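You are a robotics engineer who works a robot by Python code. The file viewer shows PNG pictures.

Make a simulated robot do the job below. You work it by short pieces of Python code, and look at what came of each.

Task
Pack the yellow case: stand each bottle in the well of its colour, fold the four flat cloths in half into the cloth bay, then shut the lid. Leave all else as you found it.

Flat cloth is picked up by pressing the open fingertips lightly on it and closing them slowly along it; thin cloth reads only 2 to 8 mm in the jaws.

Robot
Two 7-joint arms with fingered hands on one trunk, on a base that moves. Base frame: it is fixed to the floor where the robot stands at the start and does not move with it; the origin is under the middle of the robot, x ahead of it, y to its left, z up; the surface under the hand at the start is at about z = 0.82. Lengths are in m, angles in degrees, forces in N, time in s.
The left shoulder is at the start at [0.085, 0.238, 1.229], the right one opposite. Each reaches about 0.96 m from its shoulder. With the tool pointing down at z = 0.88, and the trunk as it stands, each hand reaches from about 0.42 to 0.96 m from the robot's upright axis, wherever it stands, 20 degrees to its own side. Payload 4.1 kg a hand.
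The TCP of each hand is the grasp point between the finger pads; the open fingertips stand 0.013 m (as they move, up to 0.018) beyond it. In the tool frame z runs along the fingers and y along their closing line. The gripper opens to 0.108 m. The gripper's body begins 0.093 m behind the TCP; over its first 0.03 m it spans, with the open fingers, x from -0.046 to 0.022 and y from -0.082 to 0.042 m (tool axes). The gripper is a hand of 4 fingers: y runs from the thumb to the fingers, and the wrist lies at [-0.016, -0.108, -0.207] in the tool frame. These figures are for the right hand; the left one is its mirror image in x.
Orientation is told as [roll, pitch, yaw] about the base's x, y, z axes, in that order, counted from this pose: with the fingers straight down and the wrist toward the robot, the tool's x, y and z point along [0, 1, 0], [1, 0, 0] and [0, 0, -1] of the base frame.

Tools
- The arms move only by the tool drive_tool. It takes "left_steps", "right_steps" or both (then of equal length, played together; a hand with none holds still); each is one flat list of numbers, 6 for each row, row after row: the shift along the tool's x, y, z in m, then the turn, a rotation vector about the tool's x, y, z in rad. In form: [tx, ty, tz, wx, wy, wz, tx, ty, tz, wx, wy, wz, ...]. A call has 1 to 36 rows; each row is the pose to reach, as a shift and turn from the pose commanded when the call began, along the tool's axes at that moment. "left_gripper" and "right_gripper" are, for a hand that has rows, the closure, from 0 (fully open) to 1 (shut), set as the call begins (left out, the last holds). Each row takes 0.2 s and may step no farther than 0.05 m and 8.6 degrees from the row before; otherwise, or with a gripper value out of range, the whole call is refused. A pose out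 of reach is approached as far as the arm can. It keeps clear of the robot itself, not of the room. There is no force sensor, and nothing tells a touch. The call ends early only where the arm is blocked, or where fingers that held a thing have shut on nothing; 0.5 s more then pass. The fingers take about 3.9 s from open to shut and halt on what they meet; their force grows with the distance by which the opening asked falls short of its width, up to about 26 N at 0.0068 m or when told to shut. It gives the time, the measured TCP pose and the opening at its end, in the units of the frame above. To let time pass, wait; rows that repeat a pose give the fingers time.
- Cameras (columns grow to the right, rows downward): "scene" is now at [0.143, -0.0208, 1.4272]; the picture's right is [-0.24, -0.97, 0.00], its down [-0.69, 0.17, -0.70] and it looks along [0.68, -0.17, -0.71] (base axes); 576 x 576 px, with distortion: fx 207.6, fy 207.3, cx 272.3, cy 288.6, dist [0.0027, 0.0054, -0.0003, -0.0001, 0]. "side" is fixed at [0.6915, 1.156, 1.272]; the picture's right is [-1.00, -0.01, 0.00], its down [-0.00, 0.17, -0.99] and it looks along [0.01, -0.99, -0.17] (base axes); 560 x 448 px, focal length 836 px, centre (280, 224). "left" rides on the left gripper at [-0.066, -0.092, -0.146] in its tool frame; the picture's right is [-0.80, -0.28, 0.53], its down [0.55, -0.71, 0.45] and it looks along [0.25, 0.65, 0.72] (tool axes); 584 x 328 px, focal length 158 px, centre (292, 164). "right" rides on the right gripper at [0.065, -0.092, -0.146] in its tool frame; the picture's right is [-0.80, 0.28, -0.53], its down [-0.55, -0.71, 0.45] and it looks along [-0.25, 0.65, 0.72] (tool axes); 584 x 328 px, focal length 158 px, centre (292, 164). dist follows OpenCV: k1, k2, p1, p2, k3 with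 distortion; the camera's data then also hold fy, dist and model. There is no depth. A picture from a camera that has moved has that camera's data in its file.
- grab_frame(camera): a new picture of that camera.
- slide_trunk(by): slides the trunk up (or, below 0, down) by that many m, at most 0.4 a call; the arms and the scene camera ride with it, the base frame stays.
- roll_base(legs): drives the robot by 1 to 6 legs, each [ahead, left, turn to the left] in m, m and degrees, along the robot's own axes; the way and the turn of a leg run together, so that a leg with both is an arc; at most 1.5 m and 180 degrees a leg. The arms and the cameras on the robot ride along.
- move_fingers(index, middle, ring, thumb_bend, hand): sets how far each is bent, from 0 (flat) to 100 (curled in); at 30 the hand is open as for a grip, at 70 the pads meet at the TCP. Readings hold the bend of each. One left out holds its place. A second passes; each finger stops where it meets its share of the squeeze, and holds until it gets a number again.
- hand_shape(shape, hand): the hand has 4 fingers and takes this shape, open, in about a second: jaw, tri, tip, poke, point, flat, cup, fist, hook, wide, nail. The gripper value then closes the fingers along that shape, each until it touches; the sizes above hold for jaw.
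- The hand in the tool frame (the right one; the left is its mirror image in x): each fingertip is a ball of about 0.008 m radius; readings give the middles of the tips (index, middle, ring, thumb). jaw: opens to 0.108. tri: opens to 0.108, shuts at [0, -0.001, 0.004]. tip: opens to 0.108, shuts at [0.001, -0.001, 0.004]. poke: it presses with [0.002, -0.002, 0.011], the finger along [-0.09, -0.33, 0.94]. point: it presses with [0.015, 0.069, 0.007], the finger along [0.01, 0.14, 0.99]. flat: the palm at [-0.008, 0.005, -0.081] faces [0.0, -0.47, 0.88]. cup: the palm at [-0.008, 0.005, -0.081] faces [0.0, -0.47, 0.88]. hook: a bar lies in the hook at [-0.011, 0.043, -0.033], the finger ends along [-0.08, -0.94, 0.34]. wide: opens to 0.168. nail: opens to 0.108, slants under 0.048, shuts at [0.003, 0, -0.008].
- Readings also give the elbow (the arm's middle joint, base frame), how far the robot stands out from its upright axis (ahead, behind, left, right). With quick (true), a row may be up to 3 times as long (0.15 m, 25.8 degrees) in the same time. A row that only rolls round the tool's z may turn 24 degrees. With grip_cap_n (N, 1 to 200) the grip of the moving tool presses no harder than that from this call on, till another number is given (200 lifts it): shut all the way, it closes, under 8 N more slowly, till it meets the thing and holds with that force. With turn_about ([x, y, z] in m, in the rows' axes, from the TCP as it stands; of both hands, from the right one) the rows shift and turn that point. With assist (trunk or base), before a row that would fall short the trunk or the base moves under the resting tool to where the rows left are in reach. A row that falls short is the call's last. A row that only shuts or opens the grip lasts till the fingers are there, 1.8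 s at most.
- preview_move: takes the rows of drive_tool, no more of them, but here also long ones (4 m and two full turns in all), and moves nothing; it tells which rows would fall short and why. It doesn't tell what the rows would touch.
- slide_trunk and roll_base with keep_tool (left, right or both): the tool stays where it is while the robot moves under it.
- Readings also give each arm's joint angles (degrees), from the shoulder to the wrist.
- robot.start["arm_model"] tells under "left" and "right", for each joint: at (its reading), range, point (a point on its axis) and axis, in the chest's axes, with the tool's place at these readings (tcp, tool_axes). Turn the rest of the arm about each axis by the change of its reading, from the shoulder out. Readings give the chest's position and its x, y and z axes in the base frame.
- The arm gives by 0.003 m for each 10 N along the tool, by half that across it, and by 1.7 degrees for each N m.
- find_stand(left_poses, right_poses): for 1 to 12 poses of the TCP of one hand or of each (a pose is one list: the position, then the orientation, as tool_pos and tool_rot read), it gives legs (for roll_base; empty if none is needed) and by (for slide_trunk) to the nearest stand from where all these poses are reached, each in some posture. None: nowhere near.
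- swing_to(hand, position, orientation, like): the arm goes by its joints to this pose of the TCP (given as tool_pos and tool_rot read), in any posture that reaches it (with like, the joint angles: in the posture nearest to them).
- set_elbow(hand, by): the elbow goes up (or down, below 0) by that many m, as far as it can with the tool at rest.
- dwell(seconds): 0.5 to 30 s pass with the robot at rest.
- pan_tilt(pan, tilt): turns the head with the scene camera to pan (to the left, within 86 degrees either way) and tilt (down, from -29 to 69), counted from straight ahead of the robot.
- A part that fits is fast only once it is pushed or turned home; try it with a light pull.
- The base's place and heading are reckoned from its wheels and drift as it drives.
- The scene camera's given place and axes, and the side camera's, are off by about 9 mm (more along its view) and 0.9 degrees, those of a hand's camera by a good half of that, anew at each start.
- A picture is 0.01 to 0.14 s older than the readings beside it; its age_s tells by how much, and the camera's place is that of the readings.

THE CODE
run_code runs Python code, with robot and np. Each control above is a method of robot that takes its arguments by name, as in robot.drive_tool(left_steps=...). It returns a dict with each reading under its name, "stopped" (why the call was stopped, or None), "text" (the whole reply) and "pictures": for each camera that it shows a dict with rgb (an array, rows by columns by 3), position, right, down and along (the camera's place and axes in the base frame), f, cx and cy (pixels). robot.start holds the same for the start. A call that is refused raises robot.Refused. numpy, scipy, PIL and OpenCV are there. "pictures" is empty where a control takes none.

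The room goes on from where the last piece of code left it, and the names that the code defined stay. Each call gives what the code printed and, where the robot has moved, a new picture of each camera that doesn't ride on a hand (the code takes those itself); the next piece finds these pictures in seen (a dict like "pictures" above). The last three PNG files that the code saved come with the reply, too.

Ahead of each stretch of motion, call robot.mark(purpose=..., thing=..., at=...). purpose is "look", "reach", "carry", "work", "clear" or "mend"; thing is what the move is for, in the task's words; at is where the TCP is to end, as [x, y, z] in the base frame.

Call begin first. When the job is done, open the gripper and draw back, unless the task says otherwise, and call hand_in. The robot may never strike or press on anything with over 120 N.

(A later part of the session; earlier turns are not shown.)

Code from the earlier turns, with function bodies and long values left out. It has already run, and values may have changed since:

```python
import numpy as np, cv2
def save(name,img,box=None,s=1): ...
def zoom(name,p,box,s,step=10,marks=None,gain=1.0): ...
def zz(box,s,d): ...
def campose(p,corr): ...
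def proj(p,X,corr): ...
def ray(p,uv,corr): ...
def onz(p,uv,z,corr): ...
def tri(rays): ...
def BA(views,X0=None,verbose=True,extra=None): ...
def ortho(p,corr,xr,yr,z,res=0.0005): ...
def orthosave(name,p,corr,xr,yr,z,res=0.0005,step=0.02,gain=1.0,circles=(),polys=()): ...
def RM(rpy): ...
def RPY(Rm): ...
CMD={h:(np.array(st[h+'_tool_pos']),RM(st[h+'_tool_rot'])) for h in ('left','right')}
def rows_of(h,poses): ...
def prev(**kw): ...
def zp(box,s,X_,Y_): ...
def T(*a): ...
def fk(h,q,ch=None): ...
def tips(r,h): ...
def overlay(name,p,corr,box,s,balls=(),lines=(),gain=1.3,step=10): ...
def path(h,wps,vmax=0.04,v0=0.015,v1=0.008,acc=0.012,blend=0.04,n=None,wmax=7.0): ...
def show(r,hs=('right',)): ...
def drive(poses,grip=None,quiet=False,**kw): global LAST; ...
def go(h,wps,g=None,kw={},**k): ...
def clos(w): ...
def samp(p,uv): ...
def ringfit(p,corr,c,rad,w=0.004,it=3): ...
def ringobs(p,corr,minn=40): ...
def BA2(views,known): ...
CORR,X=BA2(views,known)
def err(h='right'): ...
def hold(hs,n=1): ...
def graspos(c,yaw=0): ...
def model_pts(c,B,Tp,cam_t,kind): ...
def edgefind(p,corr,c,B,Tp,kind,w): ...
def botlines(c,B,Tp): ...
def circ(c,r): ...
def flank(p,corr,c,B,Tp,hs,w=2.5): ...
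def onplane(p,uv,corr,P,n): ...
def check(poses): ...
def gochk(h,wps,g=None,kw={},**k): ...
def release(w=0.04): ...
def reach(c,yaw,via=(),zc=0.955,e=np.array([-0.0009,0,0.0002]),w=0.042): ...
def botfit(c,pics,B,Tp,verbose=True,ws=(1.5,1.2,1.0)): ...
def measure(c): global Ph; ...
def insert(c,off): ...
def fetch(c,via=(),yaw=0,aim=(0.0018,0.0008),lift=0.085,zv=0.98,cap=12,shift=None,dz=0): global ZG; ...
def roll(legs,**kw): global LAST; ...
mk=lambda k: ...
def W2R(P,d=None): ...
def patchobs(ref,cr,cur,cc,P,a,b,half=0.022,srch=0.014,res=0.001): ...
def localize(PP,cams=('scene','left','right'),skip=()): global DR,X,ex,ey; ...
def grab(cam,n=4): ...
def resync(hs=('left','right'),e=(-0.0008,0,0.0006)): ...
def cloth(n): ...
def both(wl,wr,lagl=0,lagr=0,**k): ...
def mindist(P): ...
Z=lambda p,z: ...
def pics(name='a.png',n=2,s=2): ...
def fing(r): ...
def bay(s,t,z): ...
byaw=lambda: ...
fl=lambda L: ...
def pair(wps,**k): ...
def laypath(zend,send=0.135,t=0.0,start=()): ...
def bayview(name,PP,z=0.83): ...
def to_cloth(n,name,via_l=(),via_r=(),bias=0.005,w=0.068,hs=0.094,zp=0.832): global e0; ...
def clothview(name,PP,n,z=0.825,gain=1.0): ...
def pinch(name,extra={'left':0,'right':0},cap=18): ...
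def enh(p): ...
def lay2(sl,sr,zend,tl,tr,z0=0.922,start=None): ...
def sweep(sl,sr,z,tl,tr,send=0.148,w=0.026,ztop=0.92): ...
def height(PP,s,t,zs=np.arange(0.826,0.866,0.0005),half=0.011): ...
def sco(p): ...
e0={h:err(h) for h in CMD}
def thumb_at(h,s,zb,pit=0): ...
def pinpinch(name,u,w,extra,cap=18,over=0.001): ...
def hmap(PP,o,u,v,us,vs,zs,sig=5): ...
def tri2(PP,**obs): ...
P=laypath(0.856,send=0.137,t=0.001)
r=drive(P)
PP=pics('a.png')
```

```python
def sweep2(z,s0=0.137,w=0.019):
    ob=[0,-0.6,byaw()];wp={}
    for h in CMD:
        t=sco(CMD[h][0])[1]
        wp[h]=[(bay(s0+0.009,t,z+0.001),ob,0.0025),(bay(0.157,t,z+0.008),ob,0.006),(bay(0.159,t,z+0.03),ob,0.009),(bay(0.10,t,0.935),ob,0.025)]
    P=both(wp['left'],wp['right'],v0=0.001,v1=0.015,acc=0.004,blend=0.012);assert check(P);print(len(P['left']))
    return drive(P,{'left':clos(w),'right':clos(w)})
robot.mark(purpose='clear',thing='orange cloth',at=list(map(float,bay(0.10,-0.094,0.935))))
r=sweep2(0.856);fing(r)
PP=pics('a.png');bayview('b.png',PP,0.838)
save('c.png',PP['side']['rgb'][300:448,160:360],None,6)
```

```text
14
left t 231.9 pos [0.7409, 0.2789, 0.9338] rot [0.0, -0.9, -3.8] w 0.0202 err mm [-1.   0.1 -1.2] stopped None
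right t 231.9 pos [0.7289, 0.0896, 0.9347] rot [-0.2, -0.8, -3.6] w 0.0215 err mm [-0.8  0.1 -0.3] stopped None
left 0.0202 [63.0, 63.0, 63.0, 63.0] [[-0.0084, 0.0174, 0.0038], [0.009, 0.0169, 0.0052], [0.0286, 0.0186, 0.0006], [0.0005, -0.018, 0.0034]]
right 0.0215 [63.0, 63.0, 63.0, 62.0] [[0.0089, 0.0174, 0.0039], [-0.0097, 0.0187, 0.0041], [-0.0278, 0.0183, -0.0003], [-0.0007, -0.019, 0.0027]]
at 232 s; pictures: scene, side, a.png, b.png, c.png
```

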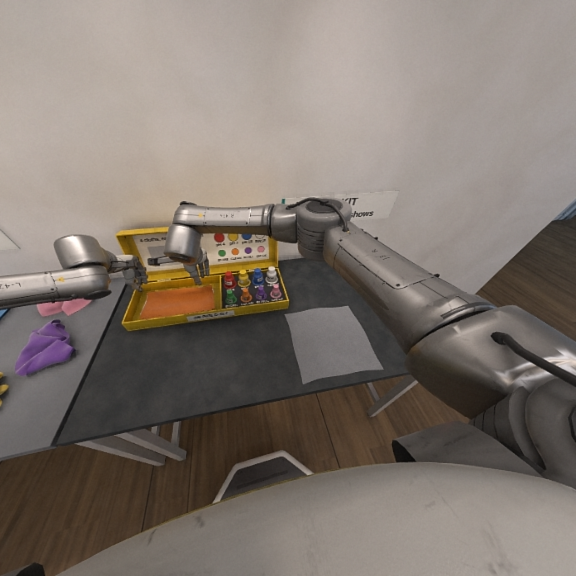

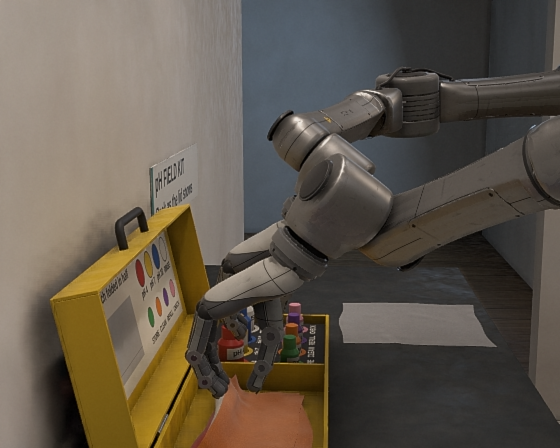

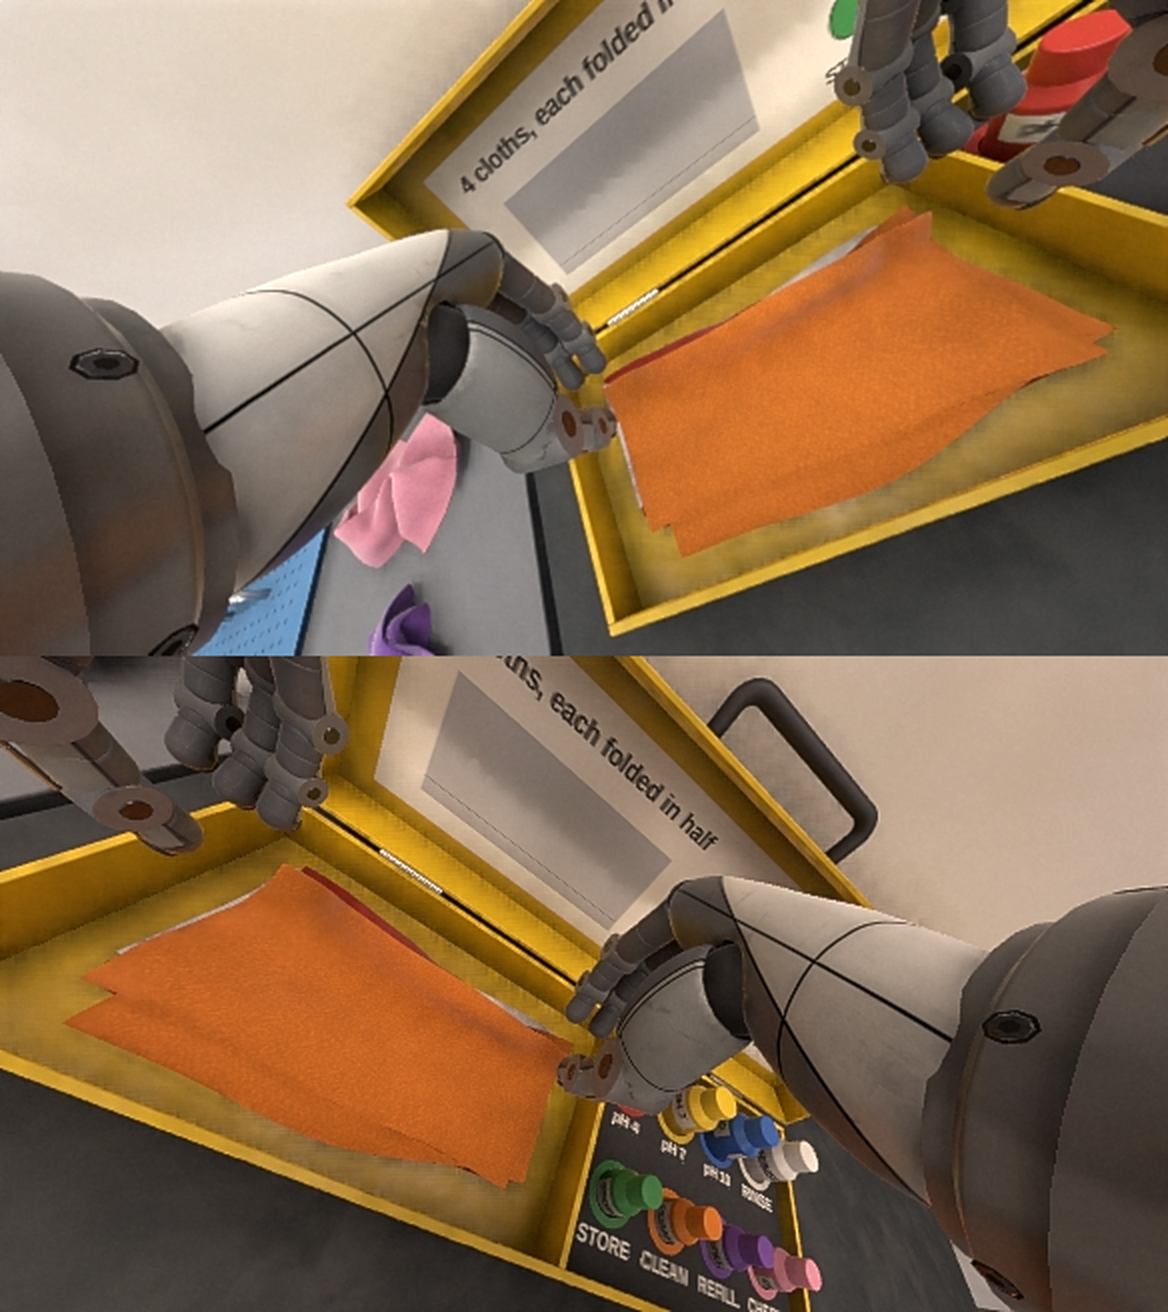

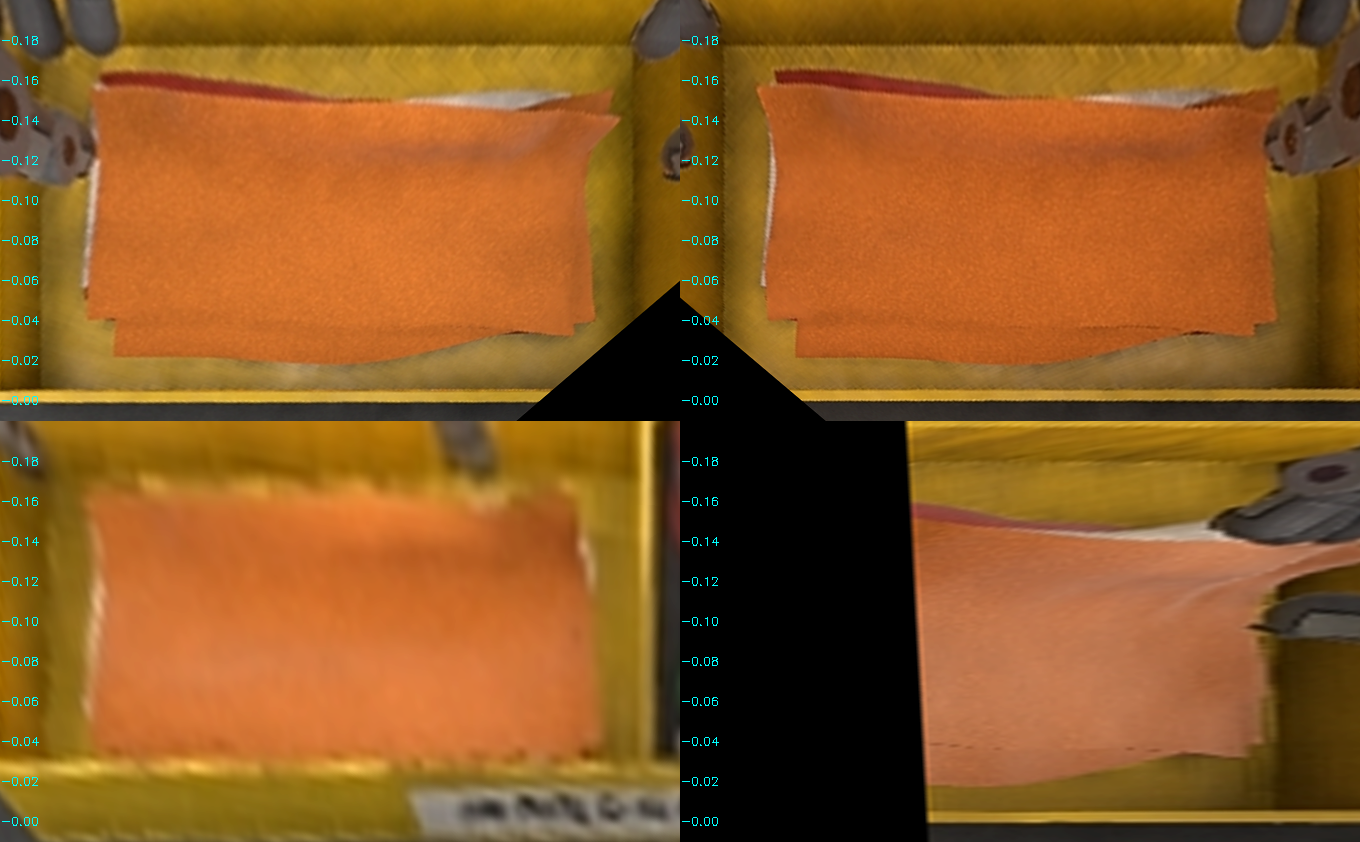

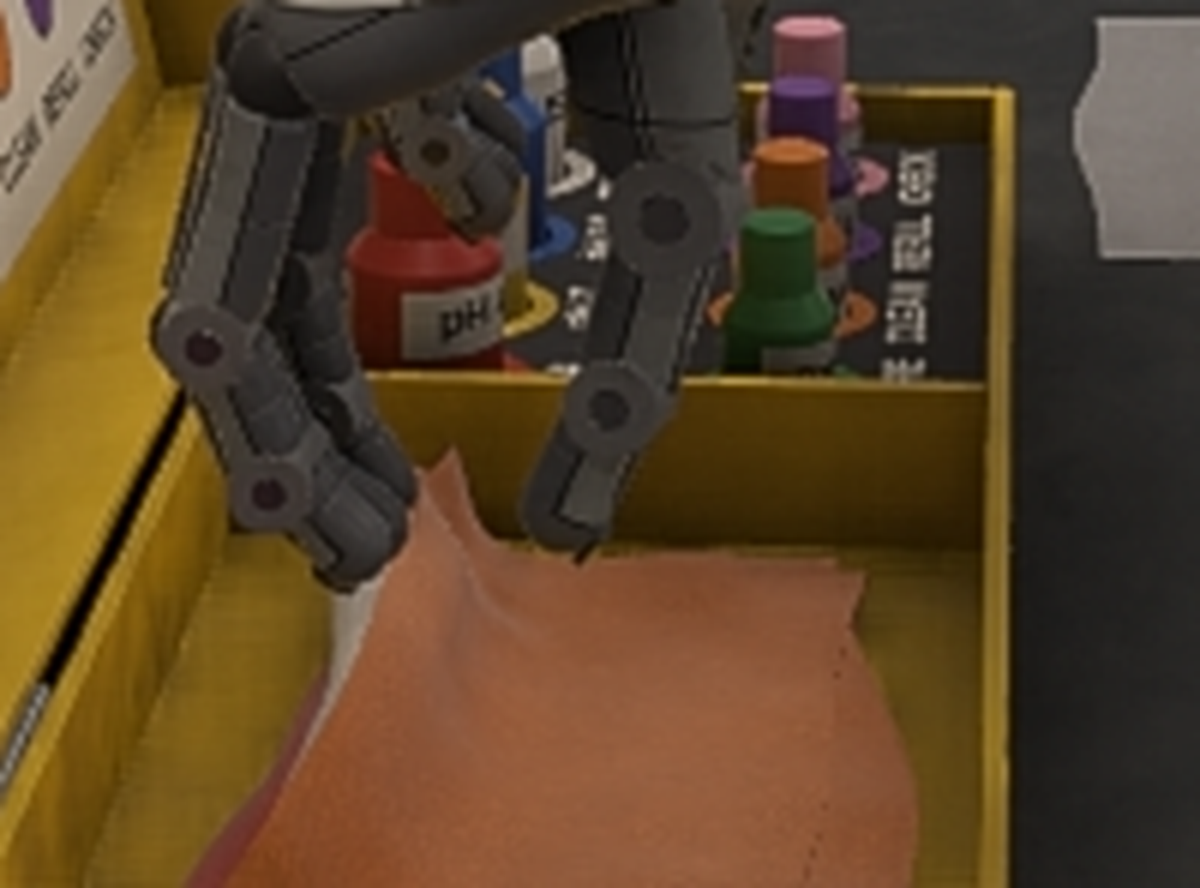

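```python
c,u,v,yaw=cloth('g');o=[0,-0.6,yaw]
clothview('a.png',{'left':PP['scene'],'right':PP['side']} if False else PP,'g') if False else None
s_=np.arange(0.16,-0.16,-0.0005);G=Z(c,0.8245)+s_[:,None,None]*u+s_[None,:,None]*v;out=[]
for k in ('scene','side'):
    uv=proj(PP[k],G.reshape(-1,3),CORR[k]).reshape(len(s_),len(s_),2).astype(np.float32)
    im=cv2.remap(PP[k]['rgb'],uv[...,0],uv[...,1],cv2.INTER_CUBIC).astype(np.uint8)
    for q in np.arange(-0.14,0.15,0.02): cv2.putText(im,'-%.2f'%q,(0,int((0.16-q)/0.0005)+4),0,0.4,(0,255,255))
    for kk in ('FL','FR','NL','NR'):
        d=X['t_g'+kk]-c;cv2.circle(im,(int((0.16-d@v)/0.0005),int((0.16-d@u)/0.0005)),4,(0,255,0))
    out.append(im)
save('a.png',np.hstack(out))
def mids(pts): 
    return [(np.array(p)+v*0.095,o) for p in pts],[(np.array(p)-v*0.095,o) for p in pts]
vl,vr=mids([bay(-0.05,-0.04,0.945),(0.56,-0.13,0.94)])
q={'left':c+u*0.006+v*0.094,'right':c+u*0.006-v*0.096}
wp={h:[(Z(q[h],0.90),o),(Z(q[h],0.845),o,0.02),(Z(q[h],0.832),o,0.004)] for h in q}
P=both(vl+wp['left'],vr+wp['right'],vmax=0.04,v1=0.003,blend=0.04);print(len(P['left']))
t=robot.preview_move(**{h+'_steps':rows_of(h,p) for h,p in P.items()})['text'];print(t)
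print(prev(left=vl+[(w[0],w[1]) for w in wp['left']]+[(Z(q['left']+u*0.033,0.832),o),(Z(q['left']+u*0.04,0.96),o),(np.array([0.56,-0.12,0.965]),o),(bay(-0.05,0.095,0.963),o)],right=vr+[(w[0],w[1]) for w in wp['right']]+[(Z(q['right']+u*0.033,0.832),o),(Z(q['right']+u*0.04,0.96),o),(np.array([0.55,-0.31,0.965]),o),(bay(-0.05,-0.095,0.963),o)]))
```

```text
24
every row is in reach
left fingertips at the last pose, as now bent (base frame): [[0.48, -0.216, 0.828], [0.481, -0.199, 0.827], [0.484, -0.18, 0.831], [0.446, -0.204, 0.828]]
right fingertips at the last pose, as now bent (base frame): [[0.468, -0.388, 0.828], [0.467, -0.407, 0.828], [0.466, -0.425, 0.832], [0.431, -0.396, 0.828]]
every row is in reach
left fingertips at the last pose, as now bent (base frame): [[0.608, 0.279, 0.958], [0.609, 0.296, 0.957], [0.611, 0.314, 0.961], [0.574, 0.29, 0.959]]
right fingertips at the last pose, as now bent (base frame): [[0.597, 0.106, 0.959], [0.596, 0.087, 0.959], [0.595, 0.069, 0.963], [0.56, 0.099, 0.959]]
at 232 s; pictures: scene, side, a.png
```

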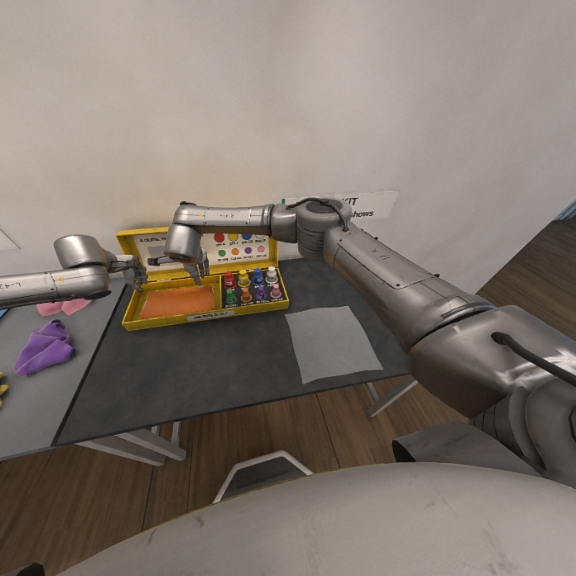

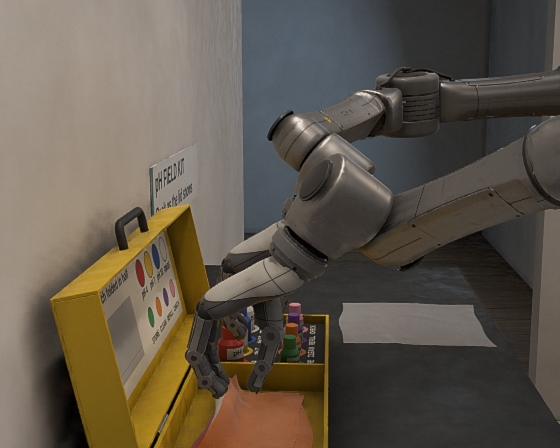

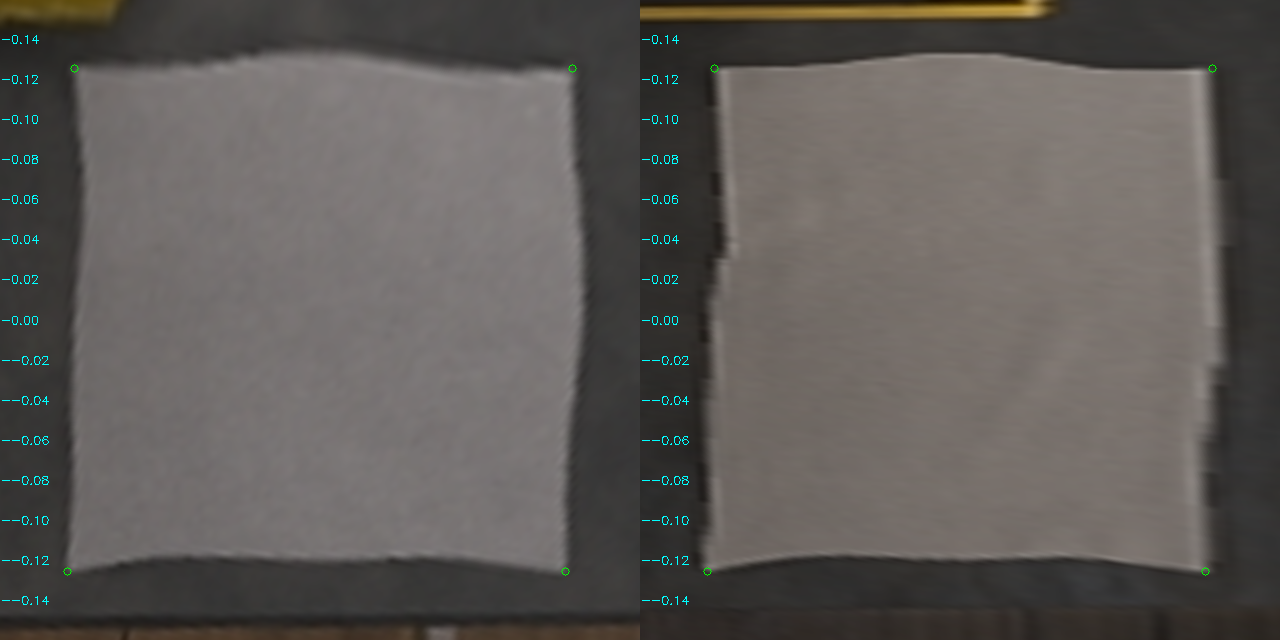

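```python
r=to_cloth('g','grey',vl,vr,bias=0.006,w=0.063,hs=0.094,zp=0.8318)
PP=pics('a.png');clothview('b.png',PP,'g')
for h in CMD: print(h,CMD[h][0],e0[h],(tips(r,h)-c)@np.array([u,v,[0,0,1]]).T)
```

```text
left t 237.8 pos [0.4646, -0.2069, 0.8328] rot [0.0, -0.7, -4.2] w 0.0631 err mm [-1.  -0.2 -0.2] stopped None
right t 237.8 pos [0.4512, -0.3974, 0.8339] rot [0.1, -0.6, -4.1] w 0.0626 err mm [-0.8 -1.2  1.8] stopped None
left 0.0631 [47.0, 47.0, 47.0, 46.0] [[-0.0081, 0.0386, 0.0046], [0.0102, 0.0397, 0.0048], [0.0276, 0.0401, 0.0008], [0.0037, -0.0388, 0.0027]]
right 0.0626 [47.0, 47.0, 46.0, 47.0] [[0.0084, 0.0389, 0.0033], [-0.0096, 0.0379, 0.0041], [-0.0282, 0.0405, 0.0002], [-0.004, -0.0399, 0.0025]]
give [array([-0.0817, -0.2592,  1.    ]), array([ 0.0547, -1.242 ,  2.1   ])] [75.4, 3.5, -98.5, 104.9, 33.3, -93.4, 121.7] [58.5, 91.6, -91.4, 128.0, -153.7, 44.3, -92.1]
left [ 0.4656 -0.2067  0.833 ] [-0.001   0.0001 -0.0012] [[ 0.0446  0.0856  0.004 ]
 [ 0.0457  0.1039  0.0038]
 [ 0.0461  0.1213  0.0078]
 [-0.0328  0.0975  0.0049]]
right [ 0.452  -0.3962  0.8321] [-0.0008  0.0001 -0.0003] [[ 0.0451 -0.0888  0.0063]
 [ 0.0441 -0.1068  0.0055]
 [ 0.0466 -0.1254  0.0094]
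 [-0.0337 -0.1012  0.0063]]
at 238 s; pictures: scene, side, a.png, b.png
```

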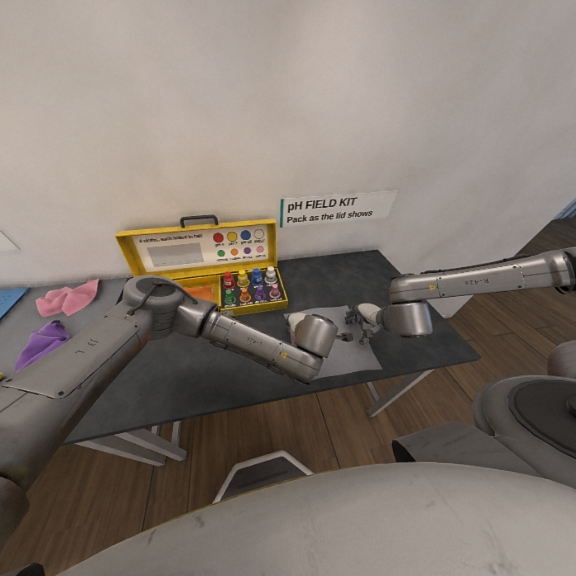

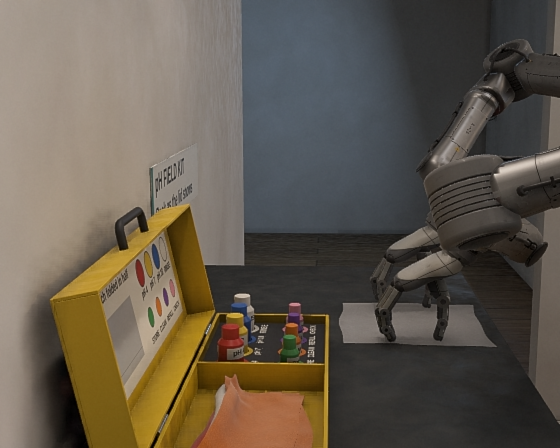

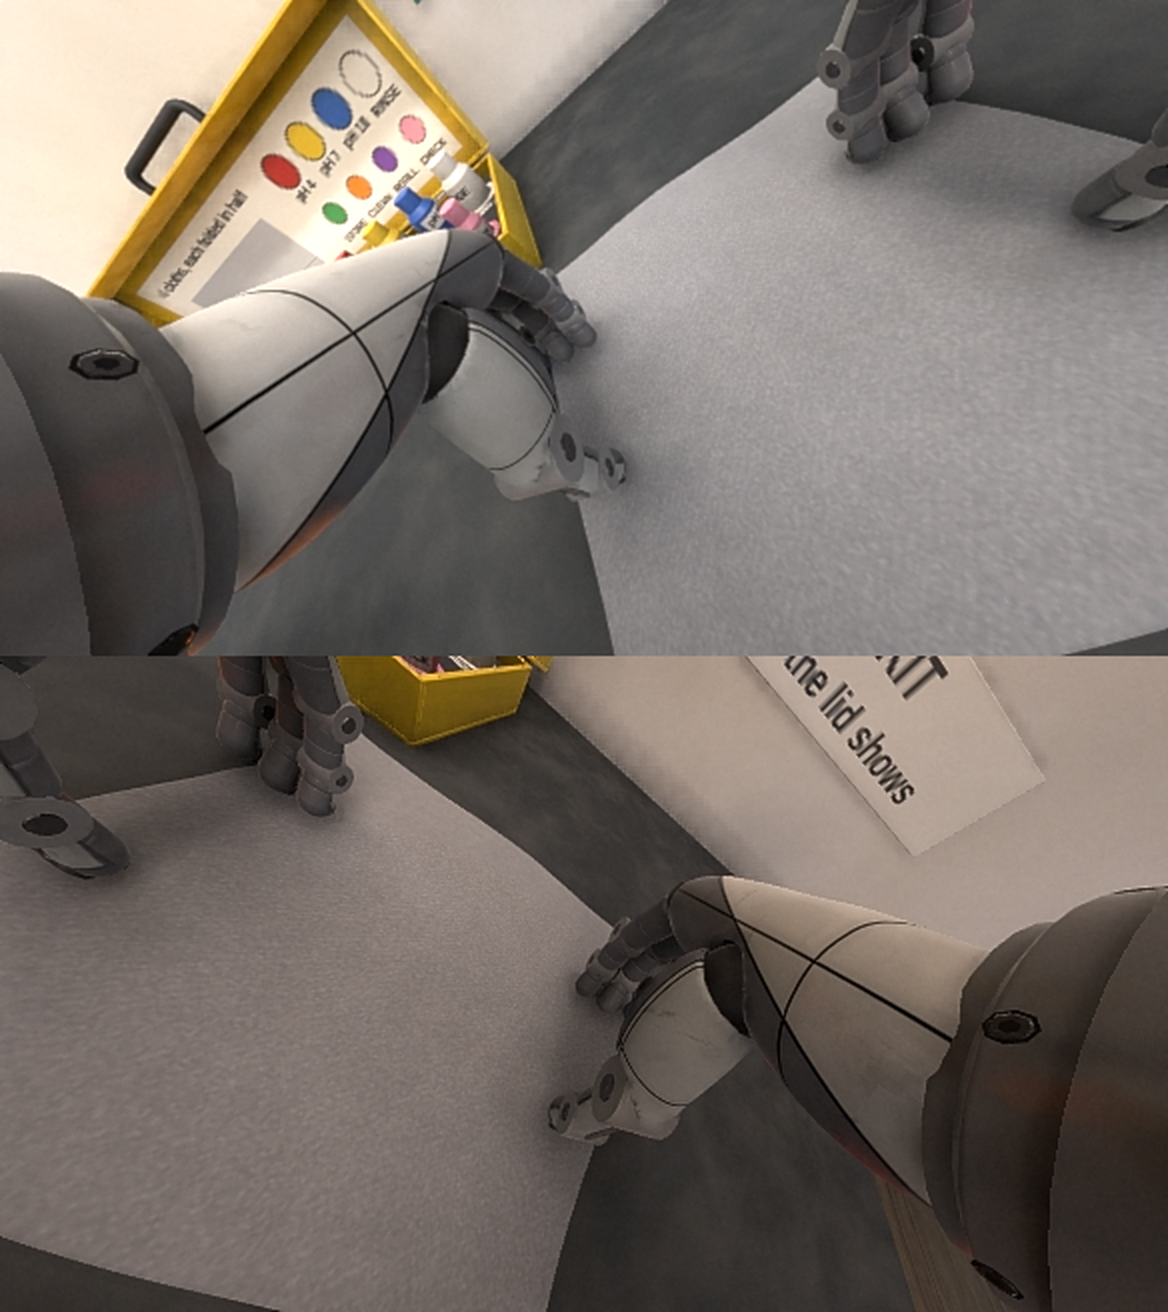

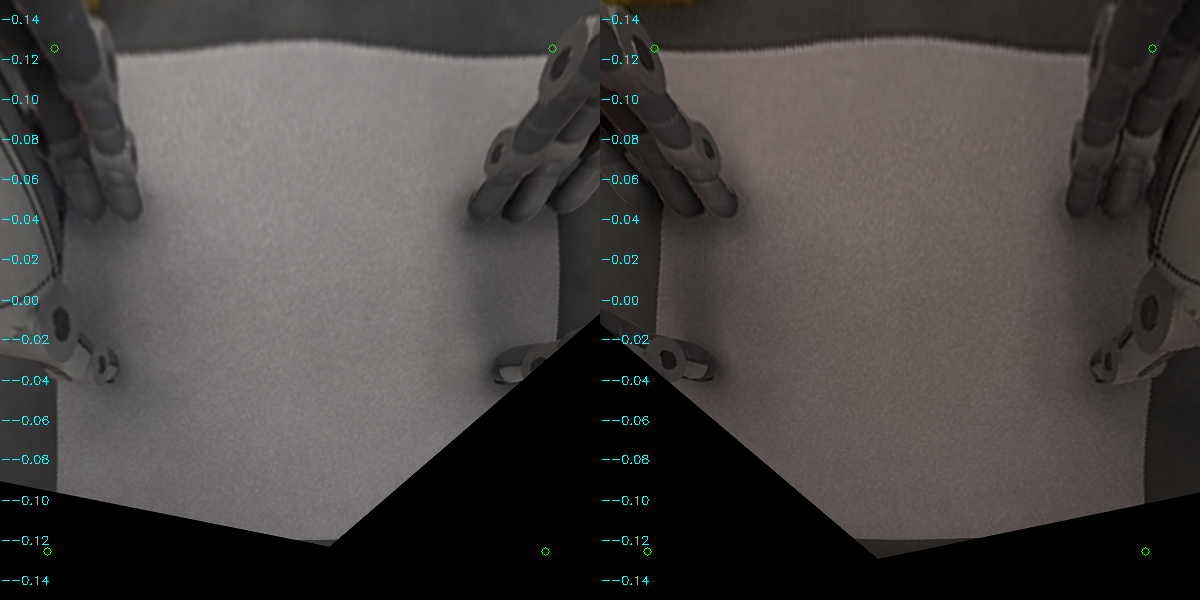

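```python
r=pinpinch('grey',u,0.063,{'left':0.0016,'right':-0.0003})
import time
PP=pics('a.png',n=6);clothview('b.png',PP,'g')
save('c.png',PP['side']['rgb'][260:360,330:510],None,7)
```

```text
left t 240.6 pos [0.4983, -0.2089, 0.833] rot [0.1, -0.6, -4.2] w 0.0058 err mm [0.2 0.1 1.6] stopped None
right t 240.6 pos [0.4851, -0.3998, 0.8344] rot [0.1, -0.9, -4.0] w 0.0182 err mm [ 0.7 -1.3  2. ] stopped None
left 0.0058 [71.0, 71.0, 72.0, 57.0] [[-0.0082, -0.0018, 0.0028], [0.0083, 0.0033, 0.0045], [0.0271, 0.0001, -0.0002], [0.002, -0.0257, 0.0029]]
right 0.0182 [70.0, 70.0, 72.0, 55.0] [[0.0095, 0.0025, 0.0045], [-0.0102, 0.0054, 0.0053], [-0.0273, -0.0002, -0.0002], [-0.0041, -0.0419, 0.0025]]
give [array([1.2009, 0.0562, 2.8   ]), array([ 1.5373, -1.3266,  2.3   ])]
at 241 s; pictures: scene, side, a.png, b.png, c.png
```

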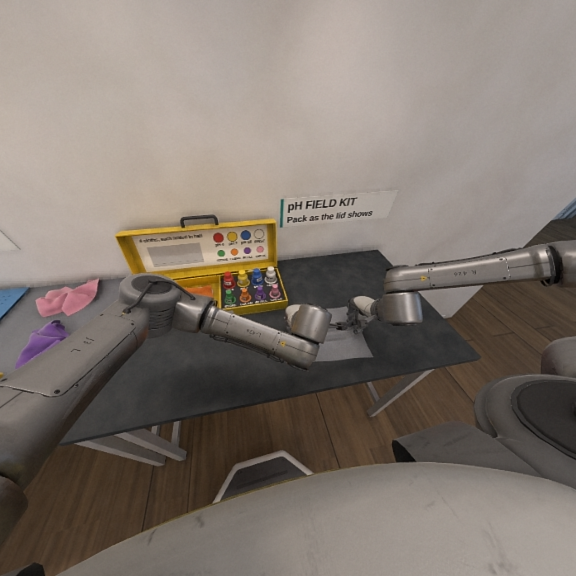

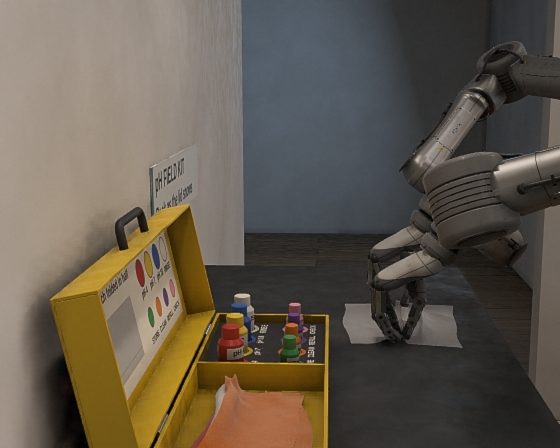

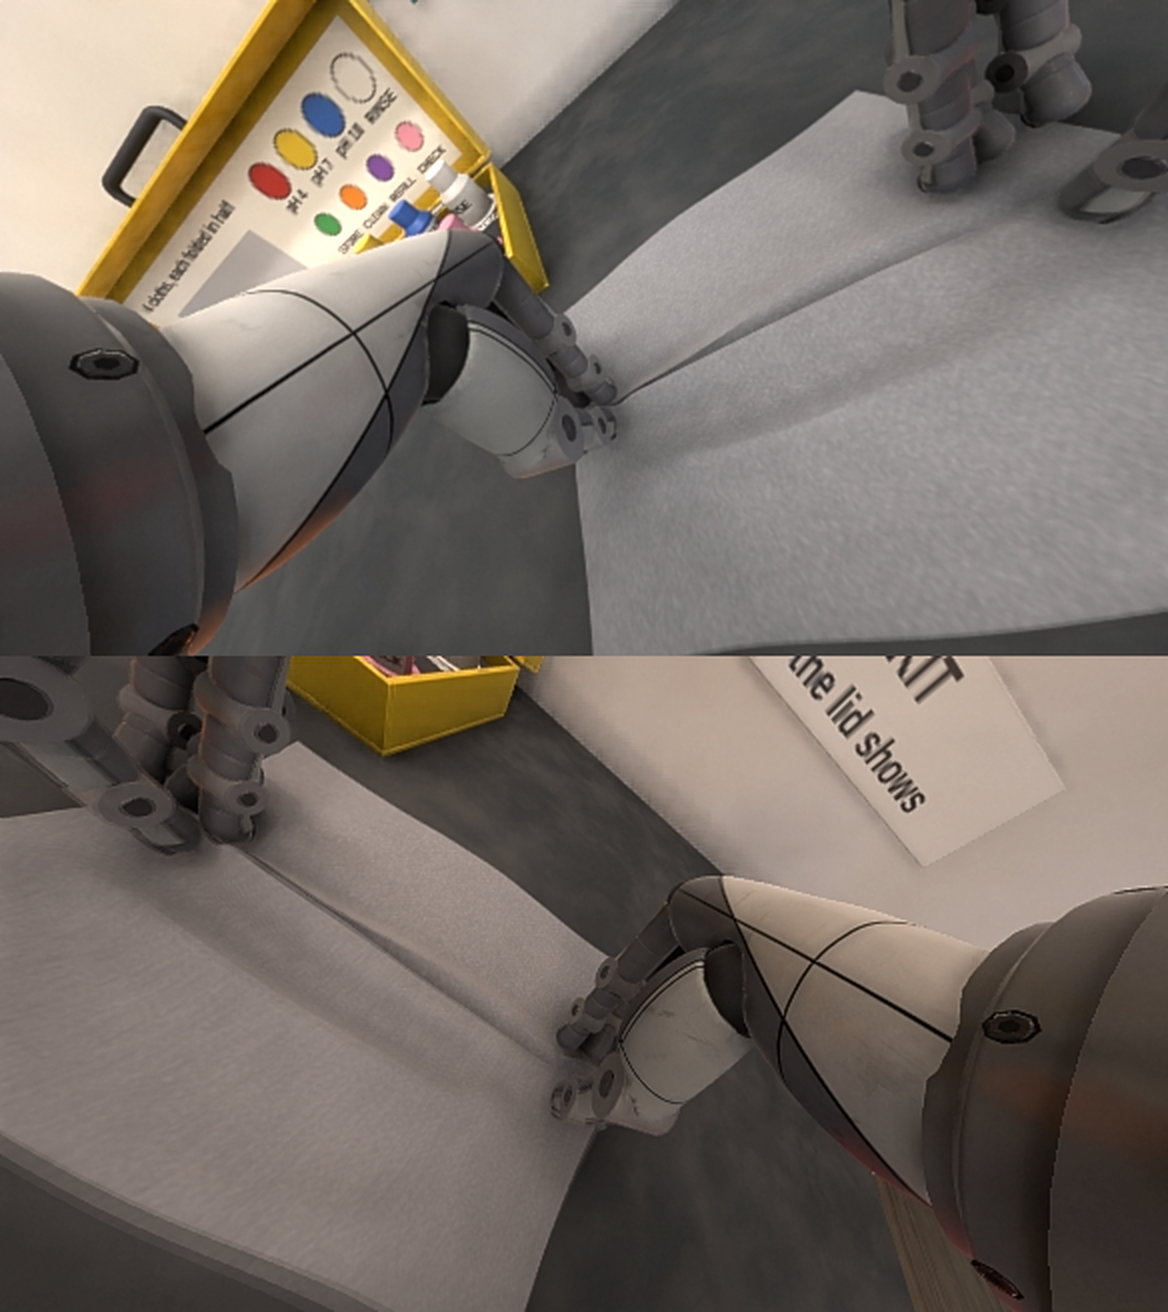

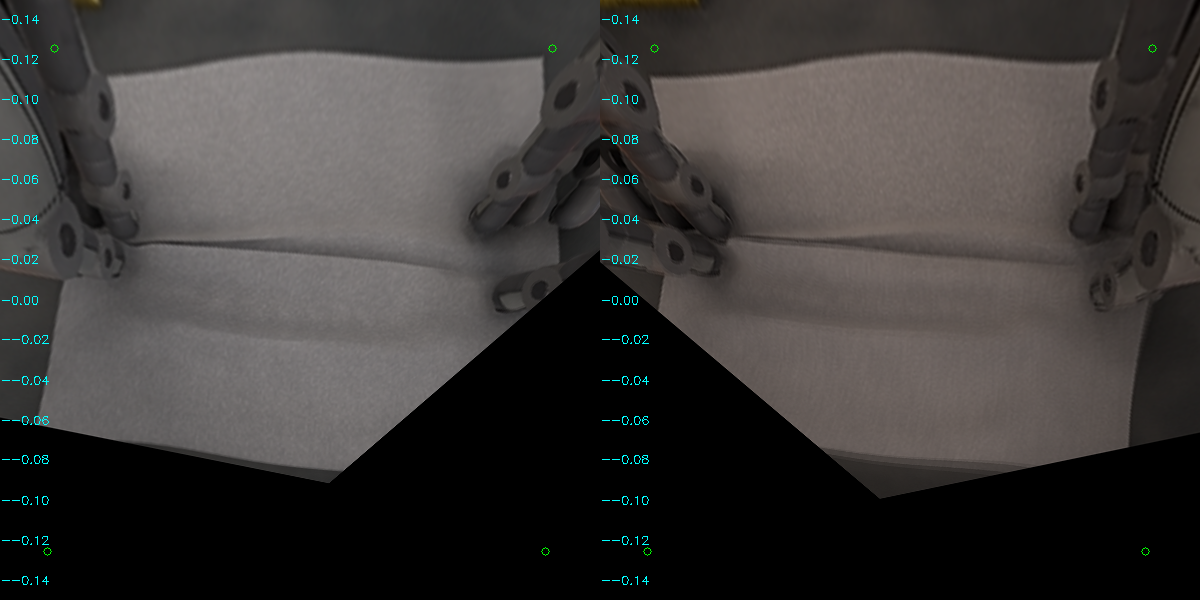

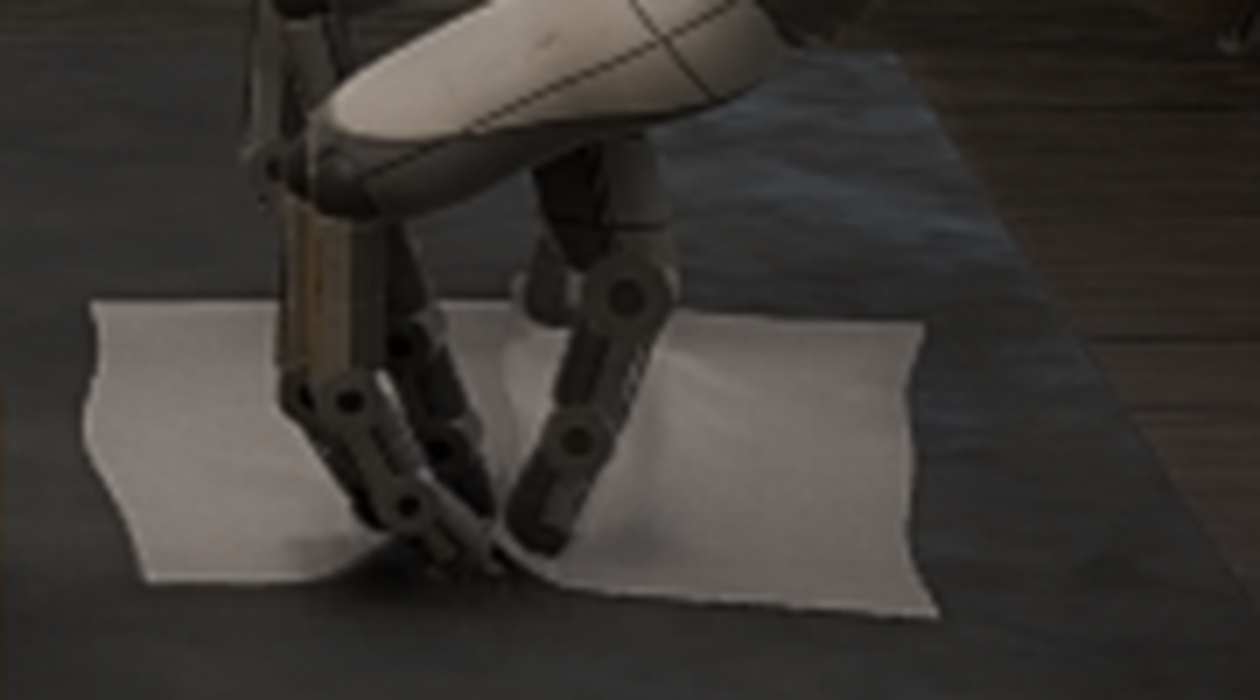

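```python
PP={k:grab(k,8) for k in ['left','right','side','scene']}
clothview('a.png',PP,'g',gain=1.5)
a=np.clip(PP['left']['rgb'][20:150,420:584]*1.5,0,255);b=np.clip(PP['right']['rgb'][20:150,20:184]*1.7,0,255)
save('b.png',np.hstack([b,a]),None,4.5)
save('c.png',np.clip(PP['side']['rgb'][280:360,350:450]*1.5,0,255),None,11)
```

```text
at 241 s; pictures: a.png, b.png, c.png
```

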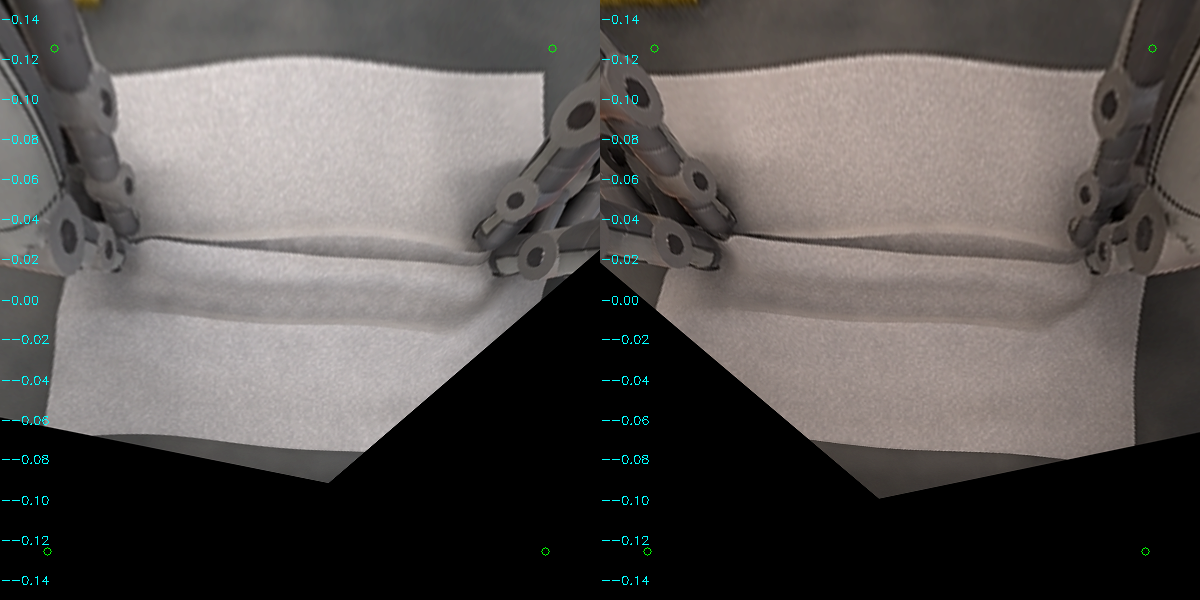

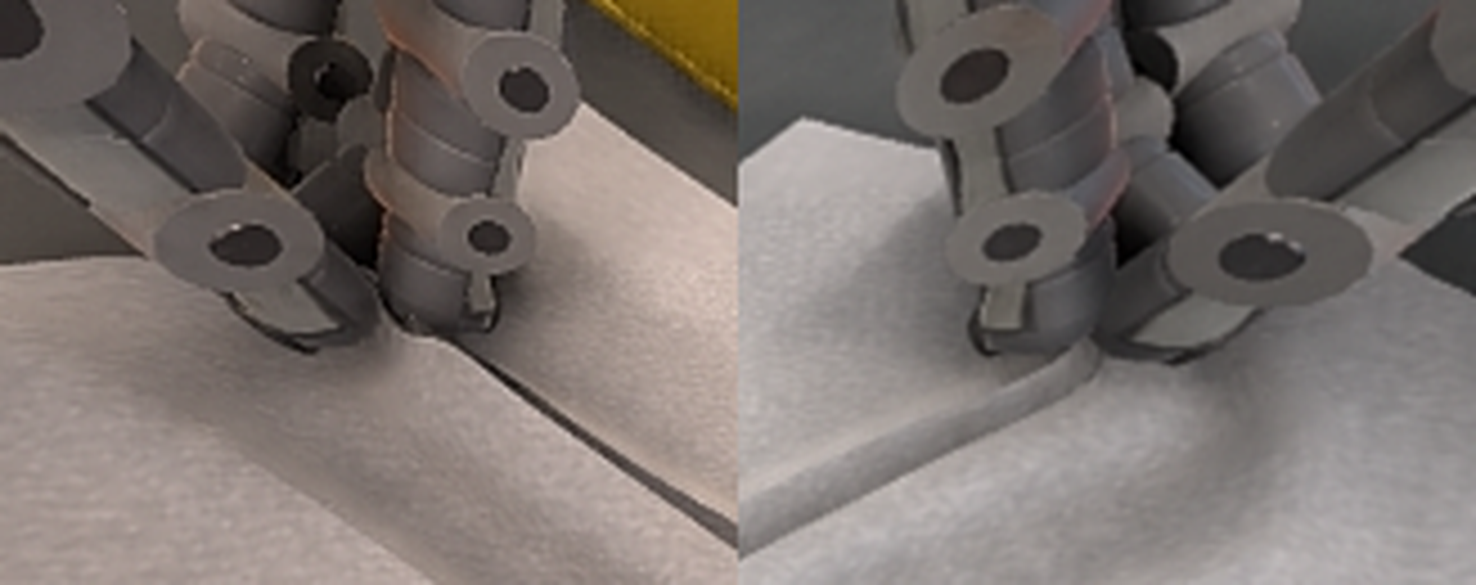

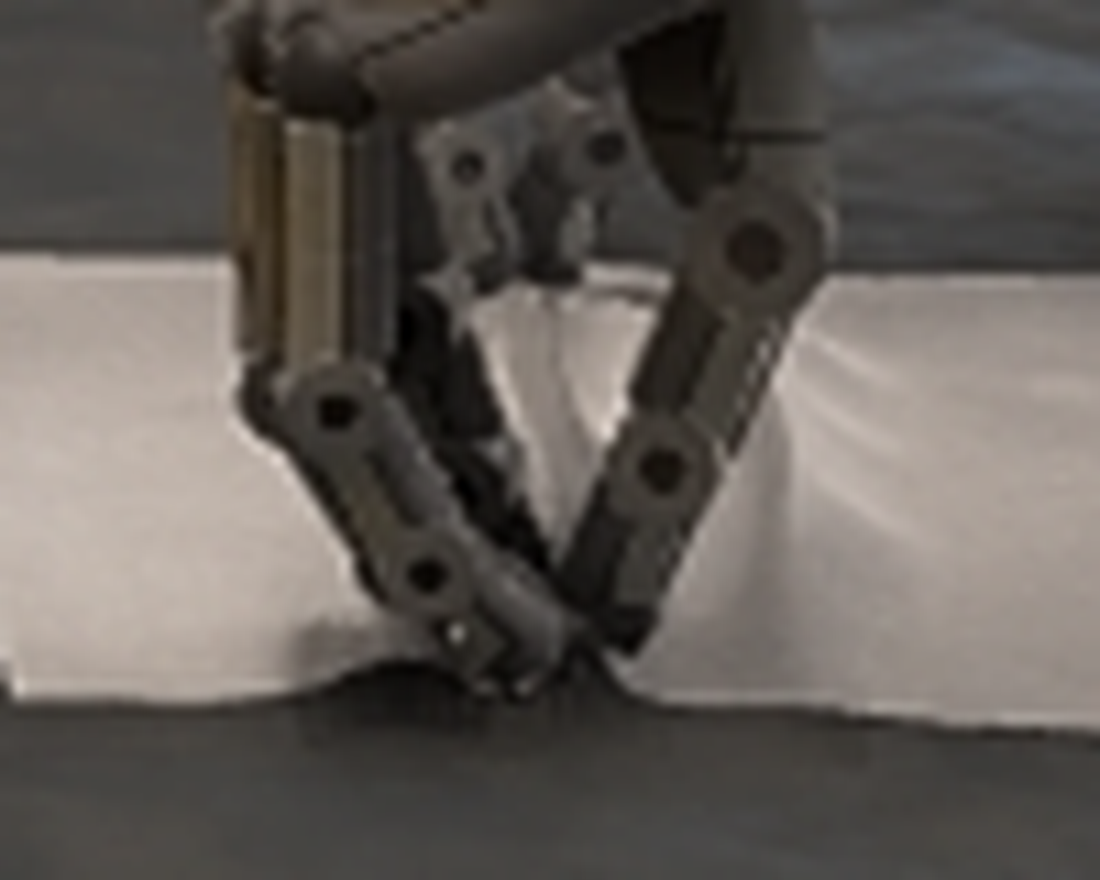

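```python
def lift(z,name,vmax=0.012):
    P={h:path(h,[(Z(CMD[h][0],z),CMD[h][1])],vmax=vmax,v0=0.003,v1=0.006,acc=0.004) for h in CMD}
    n=max(len(p) for p in P.values());P={h:path(h,[(Z(CMD[h][0],z),CMD[h][1])],vmax=vmax,v0=0.003,v1=0.006,acc=0.004,n=n) for h in CMD}
    robot.mark(purpose='work',thing=name+' cloth',at=list(map(float,P['right'][-1][0])))
    r=drive(P);fing(r);return r
r=lift(0.866,'grey')
PP=pics('a.png',n=4)
a=np.clip(PP['left']['rgb'][20:150,420:584]*1.5,0,255);b=np.clip(PP['right']['rgb'][20:150,20:184]*1.7,0,255)
save('b.png',np.hstack([b,a]),None,4.5)
save('c.png',np.clip(PP['side']['rgb'][260:360,330:480]*1.5,0,255),None,8)
```

```text
left t 243.6 pos [0.498, -0.209, 0.8657] rot [0.1, -0.6, -4.1] w 0.0 err mm [-0.1  0.  -0.3] stopped None
right t 243.6 pos [0.4832, -0.3977, 0.8657] rot [0.2, -0.6, -4.1] w 0.002 err mm [-1.2  0.8 -0.3] stopped None
left 0.0 [71.0, 72.0, 72.0, 64.0] [[-0.0083, -0.002, 0.0034], [0.0085, -0.0015, 0.0036], [0.0271, 0.0001, -0.0002], [-0.0004, -0.0166, 0.0029]]
right 0.002 [71.0, 71.0, 71.0, 63.0] [[0.0082, -0.0007, 0.0032], [-0.0101, 0.0031, 0.0048], [-0.0277, 0.0045, 0.0004], [-0.0003, -0.0152, 0.0017]]
at 244 s; pictures: scene, side, a.png, b.png, c.png
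```

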